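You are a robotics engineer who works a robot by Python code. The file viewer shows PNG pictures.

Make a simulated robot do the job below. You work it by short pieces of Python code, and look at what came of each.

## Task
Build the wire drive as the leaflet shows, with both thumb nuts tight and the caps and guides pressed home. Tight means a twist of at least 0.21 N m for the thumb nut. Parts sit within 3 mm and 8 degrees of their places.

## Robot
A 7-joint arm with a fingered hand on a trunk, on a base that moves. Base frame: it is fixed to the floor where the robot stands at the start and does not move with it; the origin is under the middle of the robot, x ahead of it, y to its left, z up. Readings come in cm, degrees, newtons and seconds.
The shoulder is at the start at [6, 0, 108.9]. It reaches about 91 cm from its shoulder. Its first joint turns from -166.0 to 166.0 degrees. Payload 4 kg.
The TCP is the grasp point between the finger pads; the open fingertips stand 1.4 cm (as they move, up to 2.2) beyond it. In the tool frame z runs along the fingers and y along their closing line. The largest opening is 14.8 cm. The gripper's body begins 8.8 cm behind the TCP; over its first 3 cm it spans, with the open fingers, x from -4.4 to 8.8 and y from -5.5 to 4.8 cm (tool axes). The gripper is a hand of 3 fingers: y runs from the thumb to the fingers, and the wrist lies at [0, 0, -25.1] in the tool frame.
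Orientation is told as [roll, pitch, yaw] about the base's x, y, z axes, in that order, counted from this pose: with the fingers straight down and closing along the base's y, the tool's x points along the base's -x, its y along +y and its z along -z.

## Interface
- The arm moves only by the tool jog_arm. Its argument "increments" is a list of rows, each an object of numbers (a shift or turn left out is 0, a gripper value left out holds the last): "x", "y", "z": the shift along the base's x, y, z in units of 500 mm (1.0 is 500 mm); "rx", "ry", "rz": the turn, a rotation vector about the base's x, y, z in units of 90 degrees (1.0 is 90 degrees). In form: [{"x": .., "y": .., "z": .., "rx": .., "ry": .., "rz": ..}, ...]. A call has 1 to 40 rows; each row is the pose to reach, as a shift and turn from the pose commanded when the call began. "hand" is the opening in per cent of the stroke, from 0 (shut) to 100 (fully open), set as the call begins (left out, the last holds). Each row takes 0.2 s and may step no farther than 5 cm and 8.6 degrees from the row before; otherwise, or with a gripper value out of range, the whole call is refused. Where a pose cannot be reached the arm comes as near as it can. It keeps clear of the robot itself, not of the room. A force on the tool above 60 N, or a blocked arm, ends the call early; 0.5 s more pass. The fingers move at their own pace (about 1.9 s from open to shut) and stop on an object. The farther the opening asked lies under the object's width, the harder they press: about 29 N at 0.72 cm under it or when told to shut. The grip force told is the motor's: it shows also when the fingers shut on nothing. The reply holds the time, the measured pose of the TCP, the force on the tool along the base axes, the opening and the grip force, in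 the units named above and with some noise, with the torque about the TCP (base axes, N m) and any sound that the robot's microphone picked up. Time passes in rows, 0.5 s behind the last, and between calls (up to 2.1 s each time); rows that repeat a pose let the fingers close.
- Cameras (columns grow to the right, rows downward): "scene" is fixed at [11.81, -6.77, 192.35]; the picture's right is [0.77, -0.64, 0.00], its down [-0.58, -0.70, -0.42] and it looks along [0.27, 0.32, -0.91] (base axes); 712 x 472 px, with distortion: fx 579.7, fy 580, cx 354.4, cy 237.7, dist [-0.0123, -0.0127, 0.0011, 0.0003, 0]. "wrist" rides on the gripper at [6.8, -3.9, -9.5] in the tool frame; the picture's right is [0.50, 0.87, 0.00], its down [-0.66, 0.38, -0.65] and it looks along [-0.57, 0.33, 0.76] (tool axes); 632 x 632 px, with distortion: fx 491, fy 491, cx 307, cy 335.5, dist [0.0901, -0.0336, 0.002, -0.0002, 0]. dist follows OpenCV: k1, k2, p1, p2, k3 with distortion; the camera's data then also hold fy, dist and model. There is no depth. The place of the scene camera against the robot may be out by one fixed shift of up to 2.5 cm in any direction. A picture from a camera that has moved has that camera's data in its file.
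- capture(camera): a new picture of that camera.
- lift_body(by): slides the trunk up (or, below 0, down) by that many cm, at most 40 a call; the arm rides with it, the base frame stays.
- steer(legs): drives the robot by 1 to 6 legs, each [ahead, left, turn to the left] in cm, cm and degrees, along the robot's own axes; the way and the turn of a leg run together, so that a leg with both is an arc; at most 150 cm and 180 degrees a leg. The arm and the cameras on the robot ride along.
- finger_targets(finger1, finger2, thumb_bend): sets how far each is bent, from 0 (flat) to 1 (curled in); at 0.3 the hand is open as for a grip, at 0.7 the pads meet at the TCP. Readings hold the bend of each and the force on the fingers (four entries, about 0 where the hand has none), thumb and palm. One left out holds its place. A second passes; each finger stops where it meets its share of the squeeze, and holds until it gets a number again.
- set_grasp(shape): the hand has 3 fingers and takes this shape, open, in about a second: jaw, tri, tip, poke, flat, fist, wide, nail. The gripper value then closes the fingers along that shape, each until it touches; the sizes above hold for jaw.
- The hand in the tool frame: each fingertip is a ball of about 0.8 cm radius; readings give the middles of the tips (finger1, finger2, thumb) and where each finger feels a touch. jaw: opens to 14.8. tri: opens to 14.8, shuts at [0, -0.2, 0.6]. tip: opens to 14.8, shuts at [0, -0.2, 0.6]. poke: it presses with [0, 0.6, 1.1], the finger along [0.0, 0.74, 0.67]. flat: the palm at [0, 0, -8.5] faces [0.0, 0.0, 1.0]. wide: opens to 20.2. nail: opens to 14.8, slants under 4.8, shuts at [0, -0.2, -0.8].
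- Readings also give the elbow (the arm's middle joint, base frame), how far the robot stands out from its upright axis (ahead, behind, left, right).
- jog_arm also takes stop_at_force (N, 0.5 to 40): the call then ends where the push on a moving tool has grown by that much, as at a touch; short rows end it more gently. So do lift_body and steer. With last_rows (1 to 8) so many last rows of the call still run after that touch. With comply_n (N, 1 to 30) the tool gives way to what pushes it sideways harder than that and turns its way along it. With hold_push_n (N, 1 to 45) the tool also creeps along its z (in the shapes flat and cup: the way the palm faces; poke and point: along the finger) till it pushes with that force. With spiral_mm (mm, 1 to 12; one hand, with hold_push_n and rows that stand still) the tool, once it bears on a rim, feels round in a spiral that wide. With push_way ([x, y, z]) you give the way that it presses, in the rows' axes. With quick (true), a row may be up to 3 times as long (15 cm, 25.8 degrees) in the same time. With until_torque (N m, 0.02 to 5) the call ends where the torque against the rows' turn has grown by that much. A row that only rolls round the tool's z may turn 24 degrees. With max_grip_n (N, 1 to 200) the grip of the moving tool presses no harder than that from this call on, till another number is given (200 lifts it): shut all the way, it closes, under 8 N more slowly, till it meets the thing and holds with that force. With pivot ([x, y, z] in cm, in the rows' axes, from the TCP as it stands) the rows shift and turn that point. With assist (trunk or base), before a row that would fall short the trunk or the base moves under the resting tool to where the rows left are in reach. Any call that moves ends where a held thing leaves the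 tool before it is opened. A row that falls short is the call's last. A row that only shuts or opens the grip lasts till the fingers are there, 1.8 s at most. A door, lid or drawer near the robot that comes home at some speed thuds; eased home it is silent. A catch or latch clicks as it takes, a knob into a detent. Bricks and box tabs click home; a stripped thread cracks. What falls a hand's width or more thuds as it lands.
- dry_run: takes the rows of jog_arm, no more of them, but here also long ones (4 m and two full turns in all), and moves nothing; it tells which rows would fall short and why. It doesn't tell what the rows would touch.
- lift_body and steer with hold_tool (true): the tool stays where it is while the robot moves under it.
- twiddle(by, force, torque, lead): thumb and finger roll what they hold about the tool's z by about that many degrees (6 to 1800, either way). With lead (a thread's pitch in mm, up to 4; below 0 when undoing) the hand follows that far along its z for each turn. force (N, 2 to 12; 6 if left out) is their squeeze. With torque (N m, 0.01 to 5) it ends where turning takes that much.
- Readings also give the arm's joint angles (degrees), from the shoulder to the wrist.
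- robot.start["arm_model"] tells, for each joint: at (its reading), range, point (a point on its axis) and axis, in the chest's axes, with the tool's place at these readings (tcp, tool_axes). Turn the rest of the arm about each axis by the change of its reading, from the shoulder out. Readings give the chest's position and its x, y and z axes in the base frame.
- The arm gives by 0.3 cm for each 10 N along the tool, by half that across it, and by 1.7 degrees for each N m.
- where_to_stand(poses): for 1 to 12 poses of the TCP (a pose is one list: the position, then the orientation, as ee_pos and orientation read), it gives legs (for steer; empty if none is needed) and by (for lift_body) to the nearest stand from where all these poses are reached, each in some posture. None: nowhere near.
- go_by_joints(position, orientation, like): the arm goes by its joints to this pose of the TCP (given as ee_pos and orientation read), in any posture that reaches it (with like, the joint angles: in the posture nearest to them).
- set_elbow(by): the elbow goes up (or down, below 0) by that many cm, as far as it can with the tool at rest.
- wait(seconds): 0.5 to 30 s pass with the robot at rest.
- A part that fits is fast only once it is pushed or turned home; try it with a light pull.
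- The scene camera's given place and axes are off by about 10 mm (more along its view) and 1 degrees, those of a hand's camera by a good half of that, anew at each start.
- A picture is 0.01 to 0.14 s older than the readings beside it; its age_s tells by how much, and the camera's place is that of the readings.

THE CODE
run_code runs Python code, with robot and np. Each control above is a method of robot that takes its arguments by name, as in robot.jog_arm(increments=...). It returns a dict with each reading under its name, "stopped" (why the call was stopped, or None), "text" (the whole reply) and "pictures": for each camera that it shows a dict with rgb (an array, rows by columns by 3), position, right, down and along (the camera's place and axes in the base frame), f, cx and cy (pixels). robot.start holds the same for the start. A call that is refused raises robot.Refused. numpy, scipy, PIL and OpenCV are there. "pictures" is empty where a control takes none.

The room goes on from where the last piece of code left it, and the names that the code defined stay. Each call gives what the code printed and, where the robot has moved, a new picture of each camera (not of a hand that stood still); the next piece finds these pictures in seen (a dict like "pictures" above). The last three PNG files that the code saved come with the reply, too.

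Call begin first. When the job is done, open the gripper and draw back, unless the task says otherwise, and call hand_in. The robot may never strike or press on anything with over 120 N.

Request:
begin()

```text
The code runs in /workdir/runs/start0.
time: 0.0
ee_pos: [32.45, -13.35, 115.32]
orientation: [0.0, 0.1, 0.0]
ft_force: [-0.5, 0.3, 0.2]
wrist_torque: [0.06, -0.01, -0.02]
grip_width: 14.8
grip_force: 0.0
shape: jaw
bend: [0.3, 0.3, 0.3]
finger forces: [0.0, 0.1, 0.0, 0.0, 0.0, 0.0]
fingertips: [[7.07, 4.06, 0.64], [-7.22, 4.18, 0.6], [-0.01, -8.22, 0.64]]
joint angles: [-21.2, -14.9, -38.9, 111.2, -9.4, 80.6, -105.1]
elbow: [1.04, -4.32, 142.15]
trunk travel left (down, up): [-52.4, 6.6]
robot x, y, heading: [0.21, -0.28, 0.1]
stands out: [40.8, 28.5, 34.0, 26.1]
chest position: [0.08, 0.02, 108.92]
chest axes: [[1.0, 0.0, 0.0], [0.0, 1.0, 0.0], [0.0, 0.0, 1.0]]
at 0 s; pictures: scene, wrist
```

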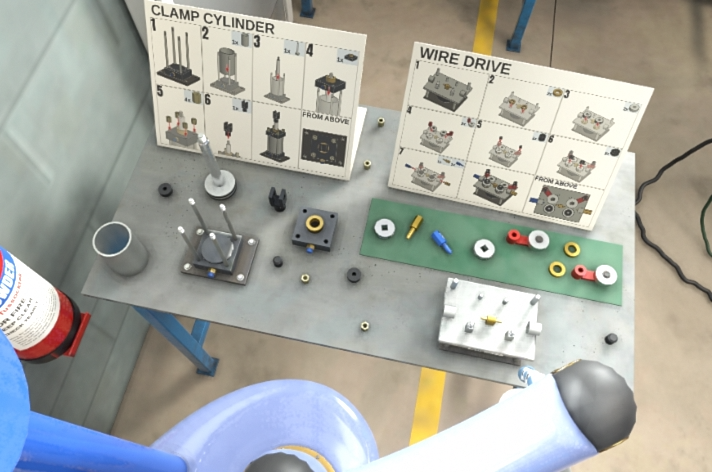

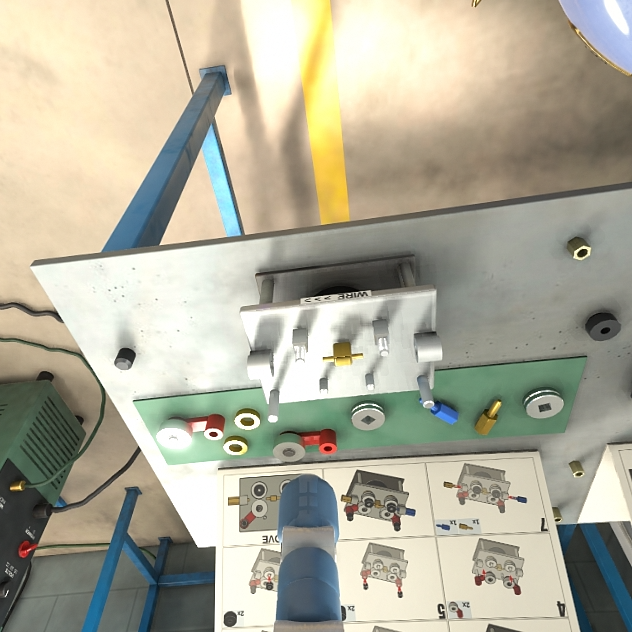

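```python
import numpy as np, cv2, os, json
from PIL import Image
s=robot.start
for k,v in s.items():
    if k=='pictures':
        for c,p in v.items():
            print(c,{kk:(vv if kk!='rgb' else vv.shape) for kk,vv in p.items()})
    else: print(k,v)
print(os.getcwd(), os.listdir('.'))
im=s['pictures']['scene']['rgb']
Image.fromarray(im[30:240,380:670]).resize((1450,1050),Image.LANCZOS).save('a.png')
Image.fromarray(im[180:380,350:650]).resize((1500,1000),Image.LANCZOS).save('b.png')
```

```text
stopped None
text time: 0.0
ee_pos: [32.45, -13.35, 115.32]
orientation: [0.0, 0.1, 0.0]
ft_force: [-0.5, 0.3, 0.2]
wrist_torque: [0.06, -0.01, -0.02]
grip_width: 14.8
grip_force: 0.0
shape: jaw
bend: [0.3, 0.3, 0.3]
finger forces: [0.0, 0.1, 0.0, 0.0, 0.0, 0.0]
fingertips: [[7.07, 4.06, 0.64], [-7.22, 4.18, 0.6], [-0.01, -8.22, 0.64]]
joint angles: [-21.2, -14.9, -38.9, 111.2, -9.4, 80.6, -105.1]
elbow: [1.04, -4.32, 142.15]
trunk travel left (down, up): [-52.4, 6.6]
robot x, y, heading: [0.21, -0.28, 0.1]
stands out: [40.8, 28.5, 34.0, 26.1]
chest position: [0.08, 0.02, 108.92]
chest axes: [[1.0, 0.0, 0.0], [0.0, 1.0, 0.0], [0.0, 0.0, 1.0]]
time 0.0
ee_pos [32.45, -13.35, 115.32]
orientation [0.0, 0.1, 0.0]
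ft_force [-0.5, 0.3, 0.2]
wrist_torque [0.06, -0.01, -0.02]
grip_width 14.8
grip_force 0.0
shape jaw
bend [0.3, 0.3, 0.3]
finger forces [0.0, 0.1, 0.0, 0.0, 0.0, 0.0]
fingertips [[7.07, 4.06, 0.64], [-7.22, 4.18, 0.6], [-0.01, -8.22, 0.64]]
joint angles [-21.2, -14.9, -38.9, 111.2, -9.4, 80.6, -105.1]
elbow [1.04, -4.32, 142.15]
trunk travel left (down, up) [-52.4, 6.6]
robot x, y, heading [0.21, -0.28, 0.1]
stands out [40.8, 28.5, 34.0, 26.1]
chest position [0.08, 0.02, 108.92]
chest axes [[1.0, 0.0, 0.0], [0.0, 1.0, 0.0], [0.0, 0.0, 1.0]]
scene {'position': array([ 11.81,  -6.77, 192.35]), 'right': array([ 0.7708, -0.6371,  0.    ]), 'down': array([-0.5787, -0.7001, -0.4184]), 'along': array([ 0.2665,  0.3225, -0.9083]), 'f': 579.7, 'cx': 354.4, 'cy': 237.7, 'fy': 580.0, 'dist': array([-0.0123, -0.0127,  0.0011,  0.0003,  0.    ]), 'model': 'radial', 'age_s': 0.045, 'rgb': (472, 712, 3)}
wrist {'position': array([ 25.73, -17.23, 124.8 ]), 'right': array([-0.4991,  0.8665,  0.    ]), 'down': array([0.6557, 0.3776, 0.6537]), 'along': array([ 0.5665,  0.3264, -0.7567]), 'f': 491.0, 'cx': 307.0, 'cy': 335.5, 'fy': 491.0, 'dist': array([ 0.0901, -0.0336,  0.002 , -0.0002,  0.    ]), 'model': 'radial', 'age_s': 0.016, 'rgb': (632, 632, 3)}
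arm_model {'at': [-21.23, -14.89, -38.85, 111.25, -9.4, 80.58, -105.11], 'range': [[-164.0, 164.0], [-84.0, 118.0], [-147.0, 147.0], [2.0, 147.0], [-164.0, 164.0], [-115.0, 115.0], [-172.0, 172.0]], 'point': [[6.0, 0.0, -16.17], [6.0, 0.0, 0.02], [3.58, -0.94, 9.78], [1.33, -4.28, 33.28], [11.6, -7.67, 35.14], [32.55, -13.32, 31.54], [32.55, -13.32, 24.54]], 'axis': [[0.0, 0.0, -1.0], [-0.3622, 0.9321, 0.0], [-0.2395, -0.0931, 0.9664], [0.2831, 0.9455, 0.1612], [0.9524, -0.2572, -0.1638], [0.2607, 0.9654, 0.0001], [0.0, 0.0001, -1.0]], 'slides': [False, False, False, False, False, False, False], 'tcp': [32.55, -13.32, 6.47], 'tool_axes': [[-1.0, 0.0001, 0.0], [0.0001, 1.0, 0.0001], [0.0, 0.0001, -1.0]]}
/workdir/runs/start0 ['now.json', '.link', '.new', '.mark', '.shown', 'printed.txt', 'pics']
at 0 s; pictures: a.png, b.png
```

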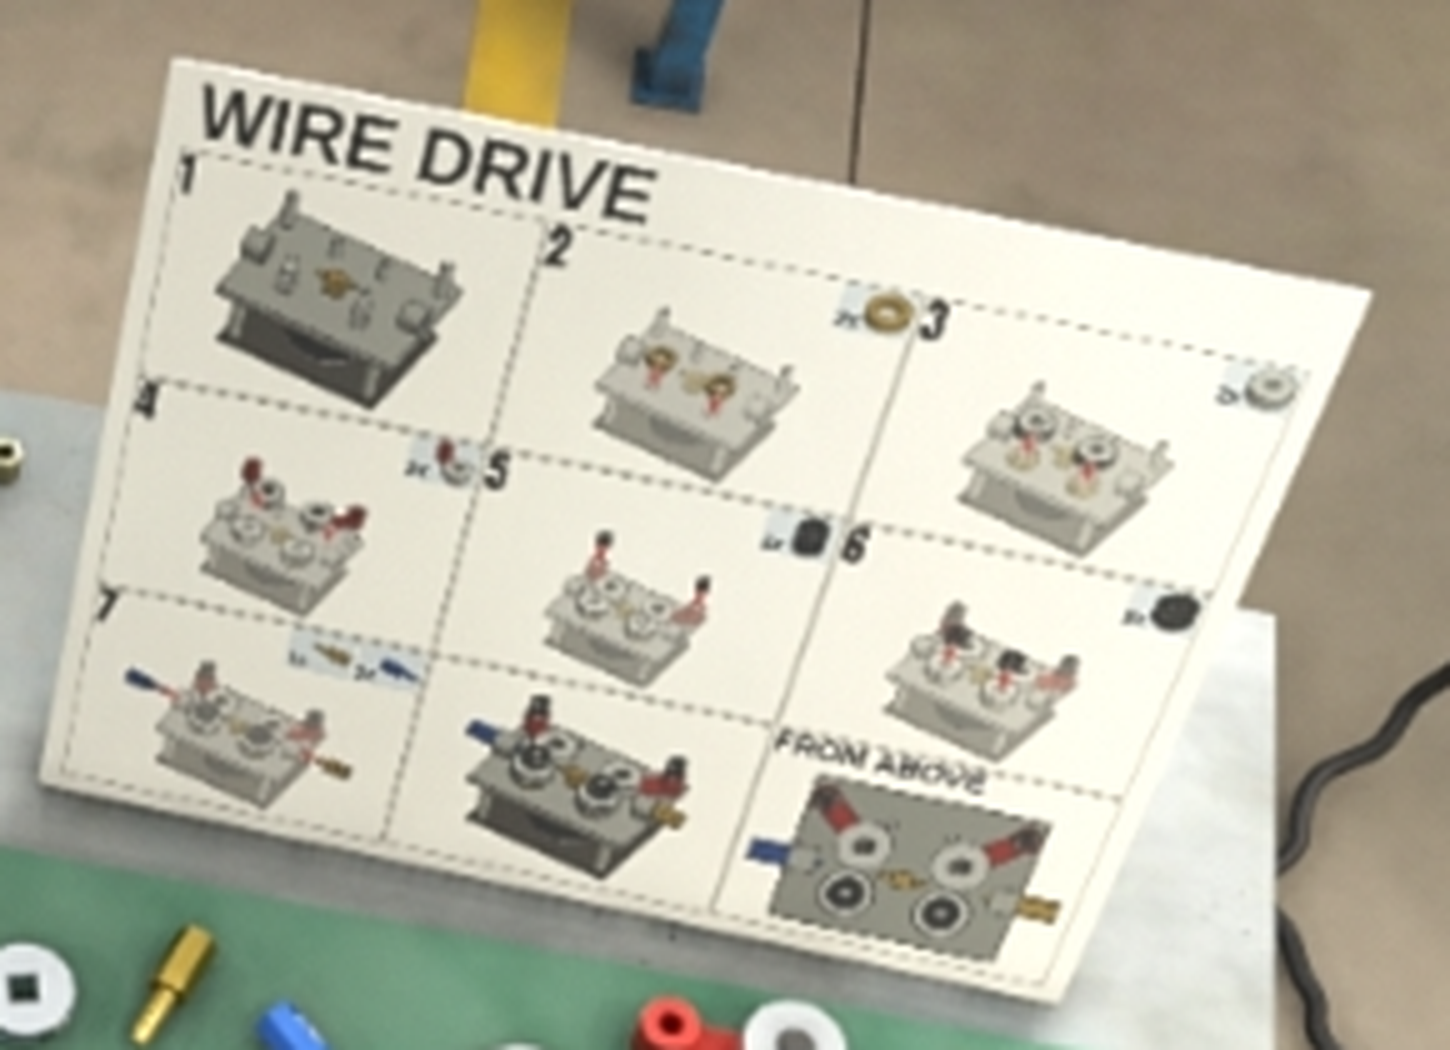

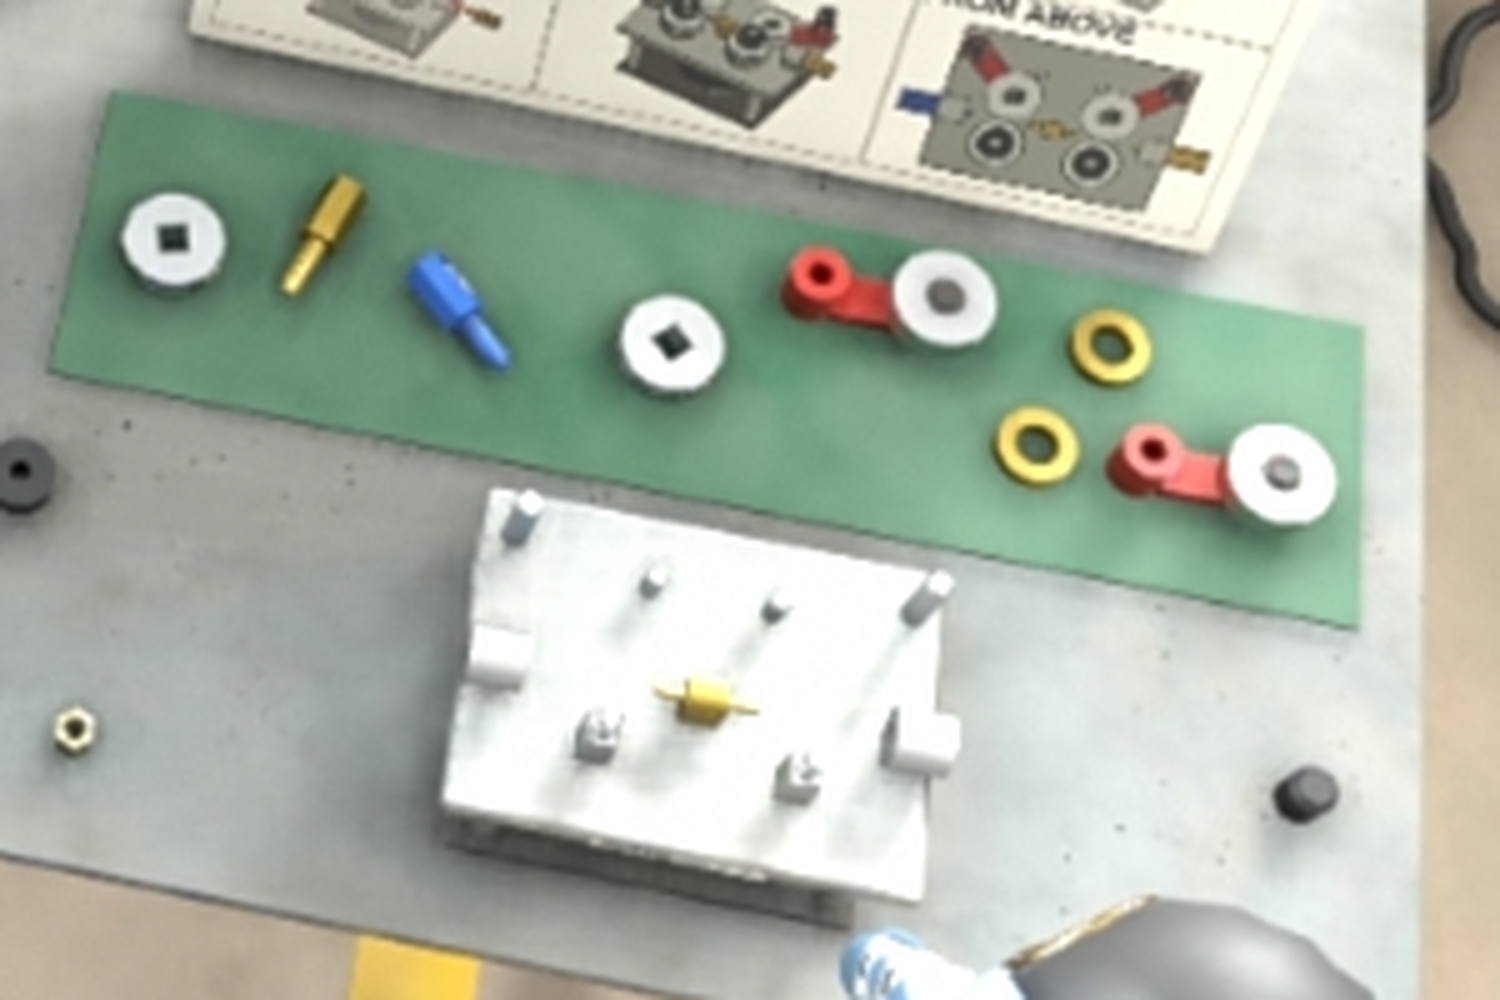

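```python
lib = r'''
import numpy as np, cv2, time, pickle
from PIL import Image, ImageDraw
from scipy.spatial.transform import Rotation as Rot
R0=np.diag([-1.,1.,-1.])
def ori2R(o): return Rot.from_euler('xyz',o,degrees=True).as_matrix()@R0
def R2ori(R): return Rot.from_matrix(R@R0.T).as_euler('xyz',degrees=True)
def Kmat(p): return np.array([[p['f'],0,p['cx']],[0,p.get('fy',p['f']),p['cy']],[0,0,1.]])
def camR(p):
    M=np.array([p['right'],p['down'],p['along']],float).T
    u,s,vt=np.linalg.svd(M); return u@vt
def ray(p,uv):
    x=cv2.undistortPointsIter(np.array([[uv]],float),Kmat(p),np.array(p['dist'],float),None,None,(3,50,1e-9))[0,0]
    d=camR(p)@np.array([x[0],x[1],1.]); return np.array(p['position'],float),d/np.linalg.norm(d)
def proj(p,X):
    X=np.atleast_2d(np.array(X,float)); Xc=(X-np.array(p['position']))@camR(p)
    uv,_=cv2.projectPoints(Xc.reshape(-1,1,3),np.zeros(3),np.zeros(3),Kmat(p),np.array(p['dist'],float)); return uv.reshape(-1,2)
def onz(p,uv,z):
    o,d=ray(p,uv); return o+d*(z-o[2])/d[2]
def tri(obs):
    A=np.zeros((3,3));b=np.zeros(3);rs=[]
    for p,uv in obs:
        o,d=ray(p,uv);M=np.eye(3)-np.outer(d,d);A+=M;b+=M@o;rs.append((o,M))
    X=np.linalg.solve(A,b); return X,[round(float(np.linalg.norm(M@(X-o))),3) for o,M in rs]
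def crop(p,box,k,name,grid=0,pts=None,gamma=1.0):
    im=p['rgb'] if isinstance(p,dict) else p
    x0,y0,x1,y1=[int(v) for v in box]
    if gamma!=1.0: im=(255*(im/255.)**gamma).astype(np.uint8)
    I=Image.fromarray(im).crop((x0,y0,x1,y1)).resize((int((x1-x0)*k),int((y1-y0)*k)),Image.BICUBIC)
    d=ImageDraw.Draw(I)
    if grid:
        for x in range((x0//grid+1)*grid,x1,grid):
            X=(x-x0+.5)*k; d.line([(X,0),(X,8)],fill=(255,0,255)); d.text((X+2,8),str(x),fill=(255,0,255))
            for y in range((y0//grid+1)*grid,y1,grid):
                Y=(y-y0+.5)*k; d.line([(X-2,Y),(X+2,Y)],fill=(255,0,255)); d.line([(X,Y-2),(X,Y+2)],fill=(255,0,255))
        for y in range((y0//grid+1)*grid,y1,grid):
            Y=(y-y0+.5)*k; d.line([(0,Y),(8,Y)],fill=(255,0,255)); d.text((10,Y-5),str(y),fill=(255,0,255))
    if pts is not None:
        for u,v in pts:
            X=(u-x0+.5)*k;Y=(v-y0+.5)*k; d.ellipse([X-1.5,Y-1.5,X+1.5,Y+1.5],fill=(0,255,0))
    if name: I.save(name)
    return I
'''
open('lib.py','w').write(lib); exec(lib)
np.set_printoptions(precision=2,suppress=True,linewidth=160)
S=robot.start['pictures']['scene'];W=robot.start['pictures']['wrist']
for n,a,b in [('roll1',(384.5,227.5),(544,405)),('roll2',(484,248),(368,418)),('ring1',(572,249),(236,446)),('ring2',(557,269),(247,419)),('cap',(611,338),(125,359)),('nut',(353.5,274),(604,327)),('tabcorner',(636,153),(0,0)),('platecorner',(439,340),(436,289)),('platecorner2',(534,359),(241,308)),('mat',(360,254),(587,356)),('mat2',(621,305),(134,400))]:
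    print(n,*tri([(S,a),(W,b)]))
```

```text
roll1 [49.72 28.74 85.98] [0.509, 0.509]
roll2 [61.74 12.38 86.43] [0.407, 0.407]
ring1 [75.11  1.05 86.21] [0.26, 0.26]
ring2 [69.62  0.03 86.17] [0.312, 0.312]
cap [ 66.63 -15.69  86.69] [0.143, 0.143]
nut [38.53 25.17 85.52] [0.52, 0.52]
tabcorner [ 10.06  -1.33 184.82] [7.958, 7.958]
platecorner [40.7   4.04 91.23] [0.377, 0.377]
platecorner2 [51.02 -9.08 91.04] [0.143, 0.143]
mat [42.45 27.85 84.8 ] [0.505, 0.505]
mat2 [ 73.74 -12.79  85.63] [0.157, 0.157]
at 0 s; pictures: none, as the robot has not moved
```

```python
for n,uv in [('tabFL',(82,294)),('tabFmid',(400,361)),('tabFR?',(530,388)),('tabR',(634,370)),('tabBR',(636,153)),('leafBL',(388,186)),('leafBR',(591,230)),('leaf2BL',(157,145)),('leaf2BR',(350,180)),('legfoot',(207,368))]:
    print(n,onz(S,uv,85.5))
for n,uv in [('nutA',(165,189)),('capB',(277,261)),('nutB',(353,274)),('capA',(611,338)),('brass1',(305,278)),('brass2',(365,325)),('brass3',(367,164)),('brass4',(381,121)),('clevis',(277,198)),('cyltop',(315,228)),('cylbase',(218,258)),('piston',(219,185)),('tube',(125,255)),('brassguide',(414,226)),('blueguide',(442,242)),('arm1',(528,239)),('arm2',(595,274))]:
    print(n,onz(S,uv,86.5))
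print(onz(W,(32,264),85.5),onz(W,(630,185),85.5))
print(tri([(S,(591,230)),(W,(217,470))]),tri([(S,(388,186)),(W,(540,451))]))
crop(S,(60,100,400,350),4,'a.png',grid=20)
crop(W,(200,440,600,632),3.5,None).rotate(180).save('b.png')
```

```text
tabFL [-5.45 55.72 85.5 ]
tabFmid [33.68  6.47 85.5 ]
tabFR? [ 48.62 -12.27  85.5 ]
tabR [ 65.8  -22.31  85.5 ]
tabBR [103.6   7.7  85.5]
leafBL [56.32 35.92 85.5 ]
leafBR [81.6   1.68 85.5 ]
leaf2BL [24.02 76.09 85.5 ]
leaf2BR [51.05 42.18 85.5 ]
legfoot [ 5.43 28.12 85.5 ]
nutA [19.44 64.77 86.5 ]
capB [27.87 36.65 86.5 ]
nutB [37.69 24.97 86.5 ]
capA [ 66.68 -15.57  86.5 ]
brass1 [29.95 30.29 86.5 ]
brass2 [32.9  15.63 86.5 ]
brass3 [55.98 42.45 86.5 ]
brass4 [65.57 49.02 86.5 ]
clevis [36.26 48.05 86.5 ]
cyltop [38.09 37.57 86.5 ]
cylbase [19.24 44.62 86.5 ]
piston [28.71 58.33 86.5 ]
tube [ 5.32 56.97 86.5 ]
brassguide [53.86 25.12 86.5 ]
blueguide [55.8 18.9 86.5]
arm1 [69.59  8.37 86.5 ]
arm2 [74.21 -5.21 86.5 ]
[ 60.2  -26.52  85.5 ] [27.97 14.39 85.5 ]
(array([81.62,  1.33, 85.79]), [0.376, 0.376]) (array([56.85, 35.88, 85.3 ]), [0.446, 0.446])
at 0 s; pictures: a.png, b.png
```

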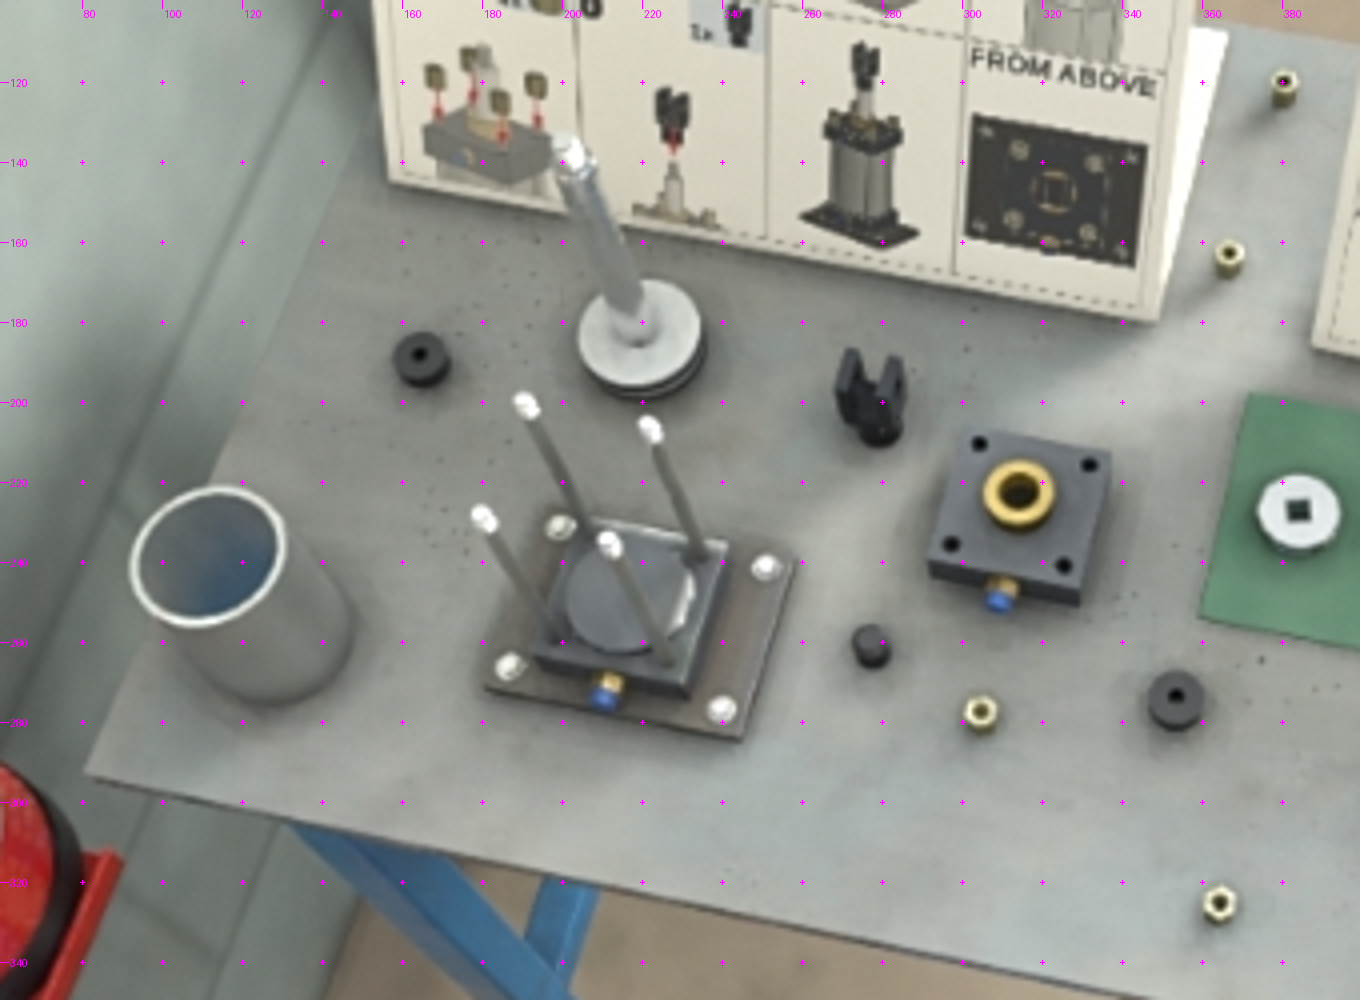

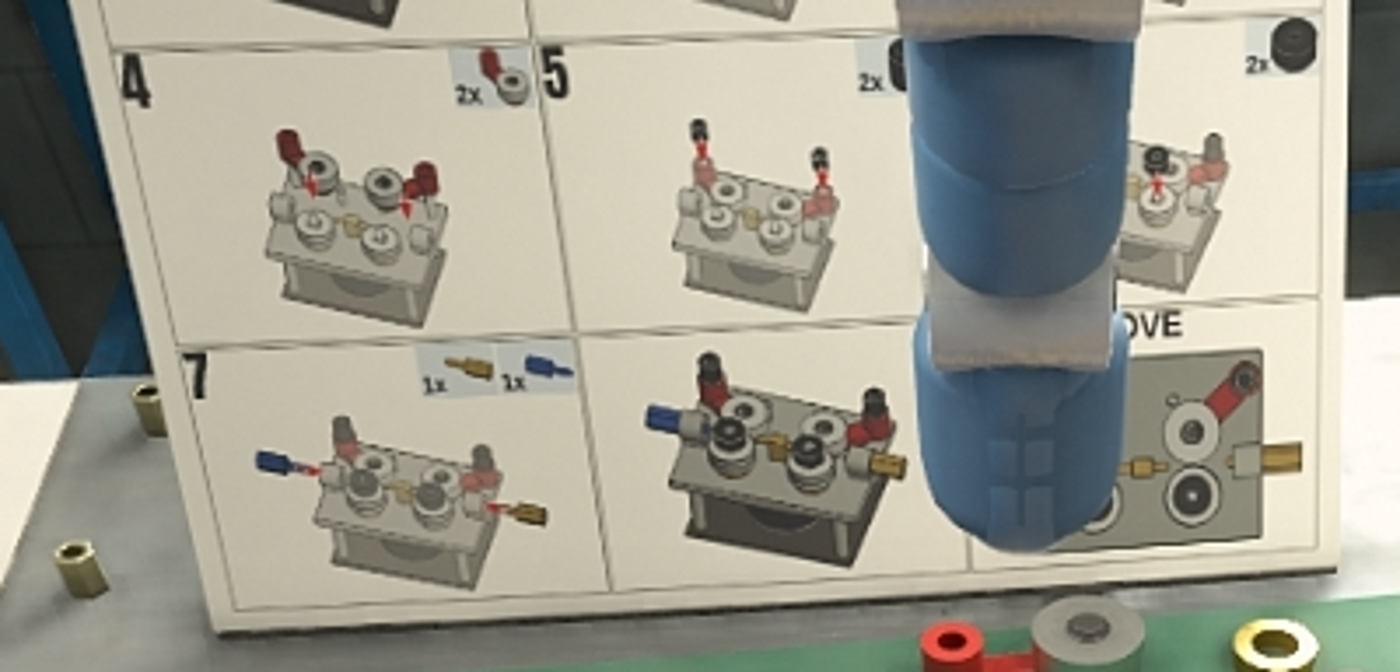

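```python
lib2 = r'''
LOG={}
class St: pass
st=St(); st.r=robot.start; st.p=np.array(robot.start['ee_pos'],float); st.R=ori2R(robot.start['orientation'])
def show(r,extra=()):
    keys=['time','ee_pos','orientation','ft_force','wrist_torque','grip_width','grip_force','stopped']+list(extra)
    print(' | '.join(f"{k}={r.get(k)}" for k in keys))
    known=set(robot.start.keys())|{'pictures'}
    oth={k:v for k,v in r.items() if k not in known}
    if oth: print('   more:',oth)
def sync(r):
    st.r=r; st.p=np.array(r['ee_pos'],float); st.R=ori2R(r['orientation'])
def row(dp,rv):
    return dict(x=float(dp[0]/50),y=float(dp[1]/50),z=float(dp[2]/50),rx=float(rv[0]/90),ry=float(rv[1]/90),rz=float(rv[2]/90))
def mkrows(p,R,step=3.0,astep=7.0,hold=0,rv=None):
    dp=np.array(p,float)-st.p
    if rv is None: rv=Rot.from_matrix(R@st.R.T).as_rotvec(degrees=True)
    n=max(1,int(np.ceil(max(np.linalg.norm(dp)/step,np.linalg.norm(rv)/astep))))
    return [row(dp*(i+1)/n,np.array(rv)*(i+1)/n) for i in range(n)]+[row(dp,rv)]*hold
def jog(rows,quiet=False,**kw):
    r=robot.jog_arm(increments=rows,**kw); st.r=r
    l=rows[-1]
    if r['stopped']: sync(r)
    else:
        st.p=st.p+50*np.array([l.get(k,0) for k in 'xyz'])
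        st.R=Rot.from_rotvec(90*np.array([l.get(k,0) for k in ('rx','ry','rz')]),degrees=True).as_matrix()@st.R
        if 'hold_push_n' in kw or 'comply_n' in kw: sync(r)
    if not quiet: show(r)
    return r
def move(p=None,o=None,step=3.0,astep=7.0,hold=0,hand=None,quiet=False,rv=None,**kw):
    if p is None: p=st.p
    R=st.R if o is None else (o if np.shape(o)==(3,3) else ori2R(o))
    rows=mkrows(p,R,step,astep,hold,rv)
    assert len(rows)<=40,len(rows)
    if hand is not None: rows=[dict(r_,hand=hand) for r_ in rows]
    return jog(rows,quiet=quiet,**kw)
def cap(name=None,cam='wrist'):
    r=robot.capture(camera=cam); p=r['pictures'][cam]
    p=dict(p); p['ee']=r.get('ee_pos'); p['ori']=r.get('orientation'); p['tips']=r.get('fingertips')
    if name: LOG[name]=p; pickle.dump(p,open('pics/'+name+'.pkl','wb'))
    return p
def save(p,name,k=1): 
    I=Image.fromarray(p['rgb']); I.resize((int(I.width*k),int(I.height*k)),Image.BICUBIC).save(name)
'''
open('lib2.py','w').write(lib2); exec(lib2)
r=move(st.p+[0,-5,5],[0,0,-100])
print(r['text'])
p=cap('look1'); print({k:v for k,v in p.items() if k!='rgb'}); save(p,'a.png')
r=move(None,[0,0,-170])
```

```text
time=3.5 | ee_pos=[32.58, -18.38, 120.32] | orientation=[-0.1, -0.2, -100.1] | ft_force=[-0.1, -0.9, -0.3] | wrist_torque=[0.0, 0.02, 0.01] | grip_width=14.8 | grip_force=0.1 | stopped=None
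   more: {"joints allow a turn about the tool's z of": [190.0, -200.0]}
time: 3.5
ee_pos: [32.58, -18.38, 120.32]
orientation: [-0.1, -0.2, -100.1]
ft_force: [-0.1, -0.9, -0.3]
wrist_torque: [0.0, 0.02, 0.01]
grip_width: 14.8
grip_force: 0.1
shape: jaw
bend: [0.3, 0.3, 0.3]
finger forces: [0.1, 0.0, 0.0, 0.0, 0.0, 0.1]
fingertips: [[7.07, 4.06, 0.64], [-7.22, 4.18, 0.6], [-0.01, -8.22, 0.64]]
joint angles: [-3.1, -8.0, -32.8, 98.4, -4.6, 88.3, -19.2]
elbow: [4.49, -2.16, 142.68]
joints allow a turn about the tool's z of: [190.0, -200.0]
trunk travel left (down, up): [-52.4, 6.6]
robot x, y, heading: [0.21, -0.28, 0.1]
stands out: [39.0, 28.5, 34.0, 27.1]
chest position: [0.08, 0.02, 108.92]
chest axes: [[1.0, 0.0, 0.0], [0.0, 1.0, 0.0], [0.0, 0.0, 1.0]]
{'position': array([ 29.89, -11.  , 129.73]), 'right': array([ 0.94,  0.34, -0.  ]), 'down': array([ 0.26, -0.71,  0.66]), 'along': array([ 0.22, -0.62, -0.75]), 'f': 491.0, 'cx': 307.0, 'cy': 335.5, 'fy': 491.0, 'dist': array([ 0.09, -0.03,  0.  , -0.  ,  0.  ]), 'model': 'radial', 'age_s': 0.03, 'ee': None, 'ori': None, 'tips': None}
time=6.1 | ee_pos=[32.54, -18.39, 120.34] | orientation=[-0.3, -0.1, -170.1] | ft_force=[0.2, -0.6, -0.6] | wrist_torque=[0.02, -0.01, -0.04] | grip_width=14.8 | grip_force=0.2 | stopped=None
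   more: {"joints allow a turn about the tool's z of": [120.0, -270.0]}
at 6 s; pictures: scene, wrist, a.png
```

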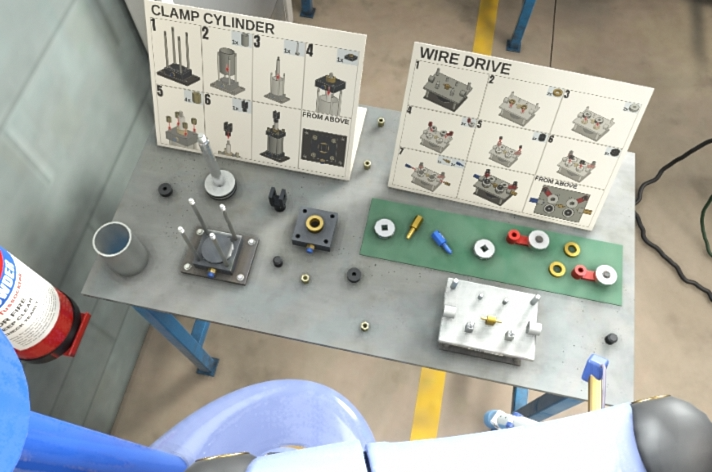

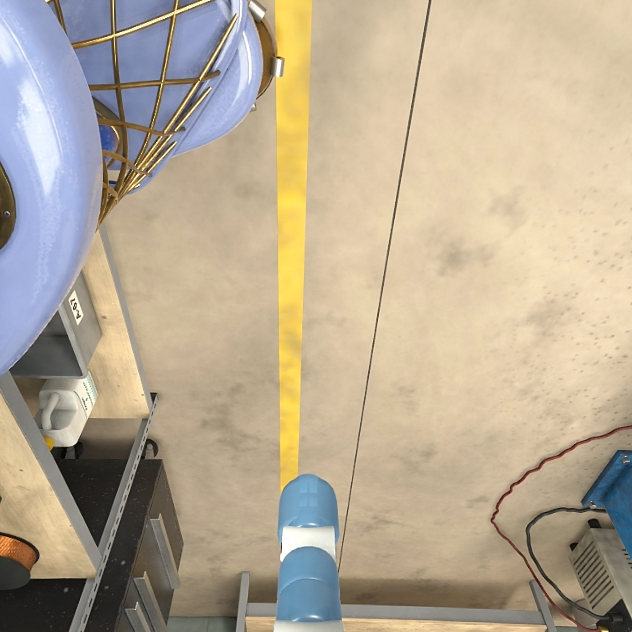

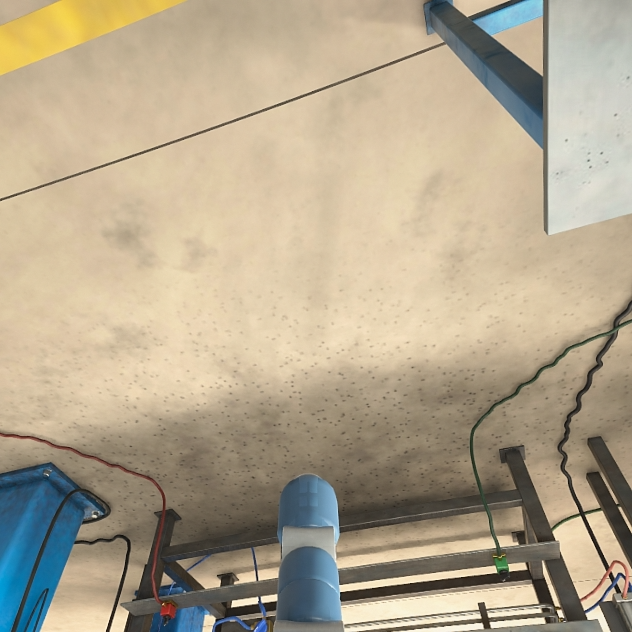

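```python
r=move(st.p+[0,0,0],[0,0,-60],quiet=True)
r=robot.steer(legs=[[12,-24,0],[0,0,38.6]]); print(r['text']); sync(r)
```

```text
time: 13.5
ee_pos: [48.91, -17.6, 120.32]
orientation: [0.2, -0.1, -21.3]
ft_force: [0.1, 0.7, 0.4]
wrist_torque: [-0.02, 0.02, -0.03]
grip_width: 14.8
grip_force: 0.1
shape: jaw
bend: [0.3, 0.3, 0.3]
finger forces: [0.0, 0.0, 0.0, 0.0, 0.1, 0.0]
fingertips: [[7.07, 4.06, 0.64], [-7.22, 4.18, 0.6], [-0.01, -8.22, 0.64]]
joint angles: [-4.4, -8.1, -34.2, 98.3, -4.4, 88.4, -59.5]
elbow: [16.85, -22.8, 142.56]
trunk travel left (down, up): [-52.4, 6.6]
robot x, y, heading: [11.62, -23.81, 38.9]
stands out: [40.8, 33.6, 34.0, 29.0]
chest position: [12.03, -23.75, 108.81]
chest axes: [[0.7802, 0.6255, 0.0], [-0.6255, 0.7802, 0.0], [0.0, 0.0, 1.0]]
at 14 s; pictures: scene, wrist
```

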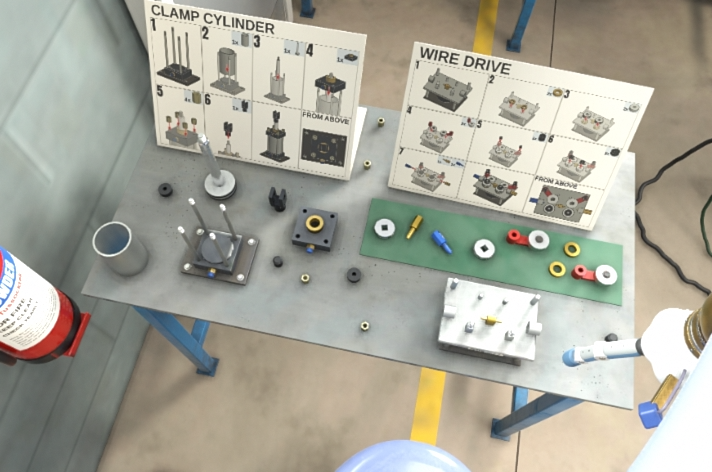

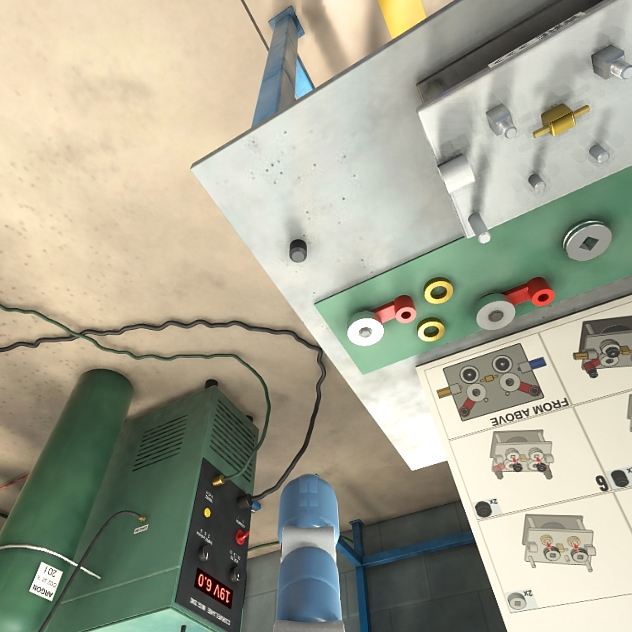

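```python
lib3=r'''
TA=38.6
U=np.array([np.cos(np.radians(TA)),np.sin(np.radians(TA)),0]);V=np.array([-U[1],U[0],0]);Z=np.array([0,0,1.])
def T(u,v,z): return U*u+V*v+Z*z
def iT(X): X=np.array(X,float); return np.stack([X@U,X@V,X@Z],-1)
def Raz(az,tilt=0):
    # camera looks toward table azimuth az (0 = ahead, 90 = left); tilt>0 raises the view
    a=TA+az; R=ori2R([0,0,a-30]); left=np.array([-np.sin(np.radians(a)),np.cos(np.radians(a)),0])
    return Rot.from_rotvec(-left*tilt,degrees=True).as_matrix()@R
CAMT=np.array([6.8,-3.9,-9.5])
def campose(c,R): return np.array(c)-R@CAMT
def cap(name=None,cam='wrist'):
    r=robot.capture(camera=cam); p=dict(r['pictures'][cam])
    p['ee']=st.r.get('ee_pos'); p['ori']=st.r.get('orientation'); p['tips']=st.r.get('fingertips'); p['cmd']=(st.p.copy(),st.R.copy())
    if name: LOG[name]=p; pickle.dump(p,open('pics/'+name+'.pkl','wb'))
    return p
def show(r,extra=()):
    e=iT(r['ee_pos']); f=iT(r['ft_force'])
    print(f"t={r['time']} uvz={e} ori={r['orientation']} F(uvz)={f} M={iT(r['wrist_torque'])} w={r['grip_width']} gf={r['grip_force']} stop={r['stopped']}",*[f"{k}={r.get(k)}" for k in extra])
    known=set(robot.start.keys())|{'pictures',"joints allow a turn about the tool's z of"}
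    oth={k:v for k,v in r.items() if k not in known}
    if oth: print('   more:',oth)
'''
open('lib3.py','w').write(lib3); exec(lib3)
for uvb,uvt in [((388,186),(414,42)),((591,230),(654,88))]:
    b=onz(S,uvb,85.5)
    for z in (105,110,112,115): t=onz(S,uvt,z); print(iT(b),iT(t),np.linalg.norm(t-b))
print(iT(st.p))
R=Raz(0,15); p=campose(T(42,-26,122),R); print(iT(p))
r=move(p,R,hold=1)
p=cap('leaf1'); crop(p,(0,100,632,632),2,None).rotate(180).save('a.png')
```

```text
[66.42 -7.06 85.5 ] [ 88.33  -7.2  105.  ] 29.33029883915464
[66.42 -7.06 85.5 ] [ 83.56  -7.52 110.  ] 29.90320668543186
[66.42 -7.06 85.5 ] [ 81.66  -7.64 112.  ] 30.570751236823124
[66.42 -7.06 85.5 ] [ 78.79  -7.83 115.  ] 31.99739475571323
[ 64.82 -49.6   85.5 ] [ 86.63 -53.58 105.  ] 29.529725419232875
[ 64.82 -49.6   85.5 ] [ 81.96 -51.24 110.  ] 29.94651048856908
[ 64.82 -49.6   85.5 ] [ 80.09 -50.3  112.  ] 30.594245668742648
[ 64.82 -49.6   85.5 ] [ 77.29 -48.9  115.  ] 32.03468533527101
[ 27.24 -44.27 120.32]
[ 52.03 -26.02 114.85]
t=16.3 uvz=[ 51.94 -26.21 114.91] ori=[7.5, -12.6, 7.5] F(uvz)=[-0.61  0.36 -0.4 ] M=[0.01 0.01 0.02] w=14.8 gf=0.0 stop=None
at 16 s; pictures: scene, wrist, a.png
```

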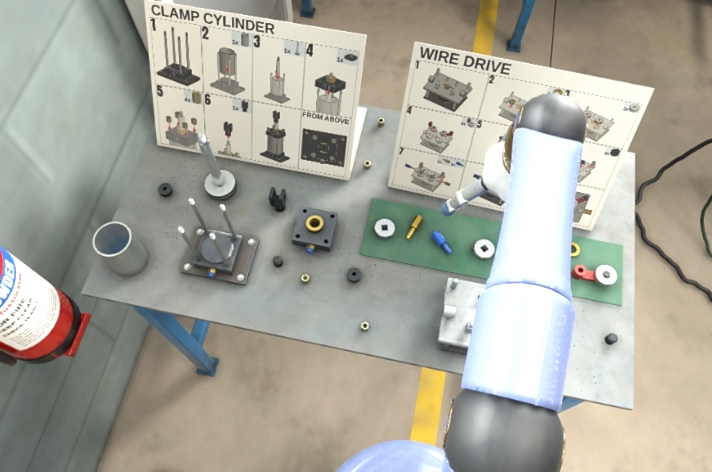

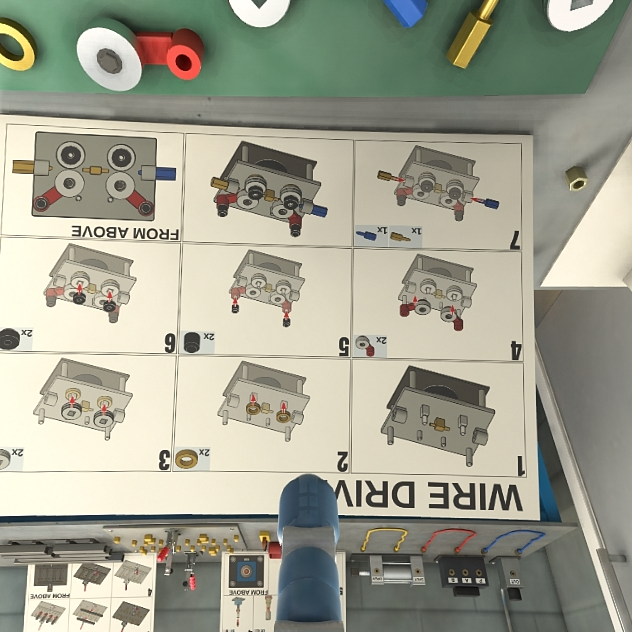

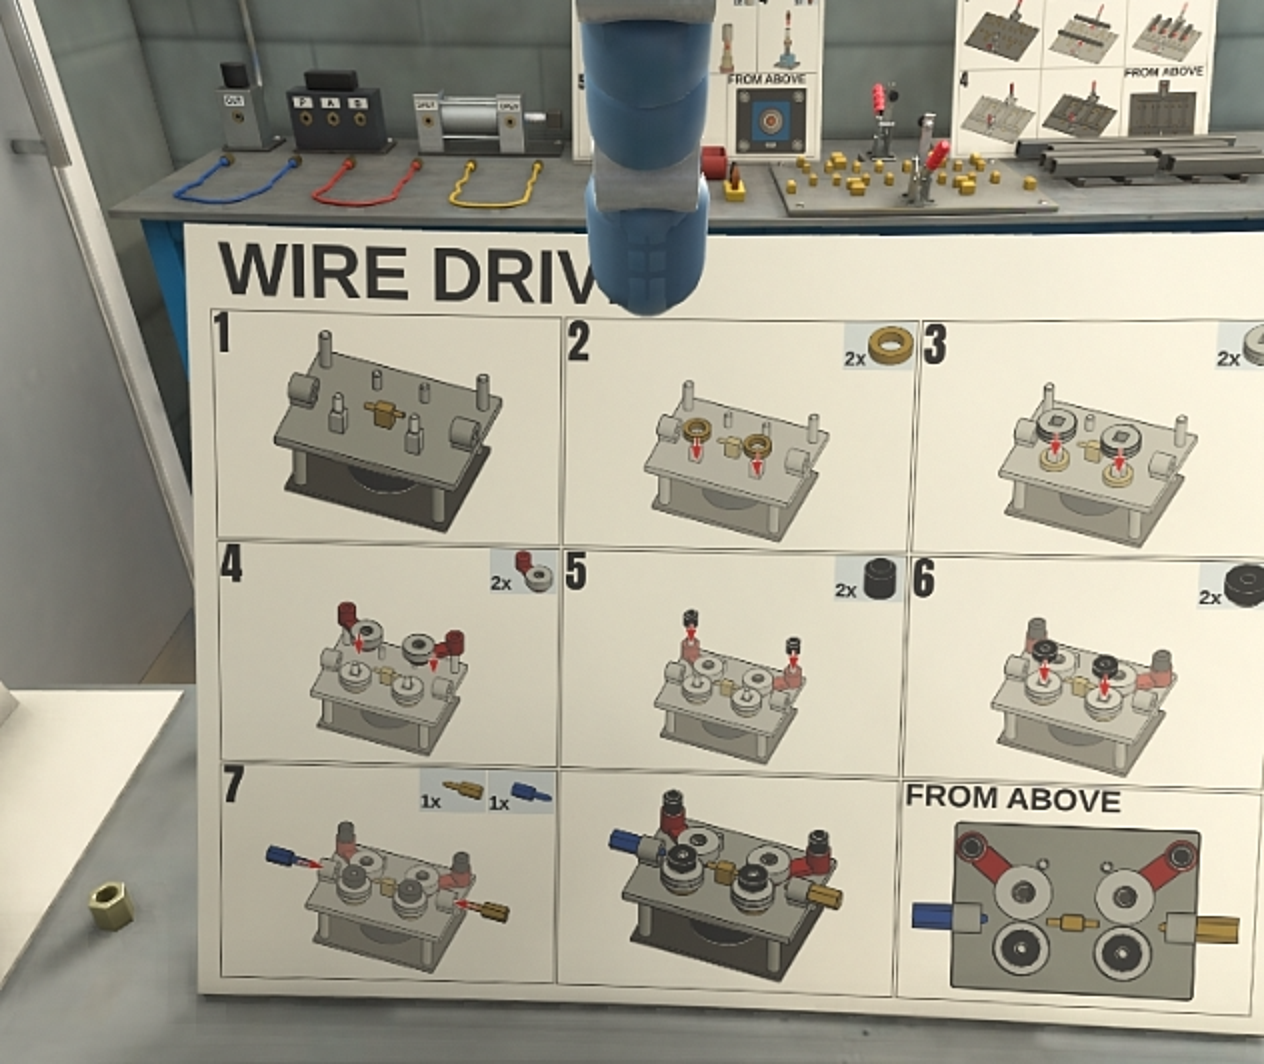

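```python
R=Raz(0,15)
r=move(campose(T(49,-36,105),R),R,hold=1)
p=cap('leaf2'); crop(p,(0,150,632,480),2.5,None).rotate(180).save('a.png')
r=move(campose(T(49,-20,105),R),R,hold=1)
p=cap('leaf3'); crop(p,(0,150,632,480),2.5,None).rotate(180).save('b.png')
r=move(campose(T(56,-22,116),R),R,hold=1)
p=cap('leaf4'); crop(p,(0,150,632,480),2.5,None).rotate(180).save('c.png')
```

```text
t=18.8 uvz=[ 59.03 -36.06  97.9 ] ori=[7.5, -12.6, 7.5] F(uvz)=[0.06 0.72 1.  ] M=[ 0.03 -0.06 -0.02] w=14.8 gf=0.1 stop=None
t=20.5 uvz=[ 58.97 -20.04  98.13] ori=[7.5, -12.6, 7.5] F(uvz)=[ 0.95 -0.25  0.6 ] M=[-0.01 -0.01  0.02] w=14.8 gf=0.1 stop=None
t=21.9 uvz=[ 65.9  -22.09 108.87] ori=[7.4, -12.5, 7.7] F(uvz)=[ 0.28  0.03 -0.4 ] M=[0.05 0.01 0.04] w=14.8 gf=0.1 stop=None
at 22 s; pictures: scene, wrist, a.png, b.png, c.png
```

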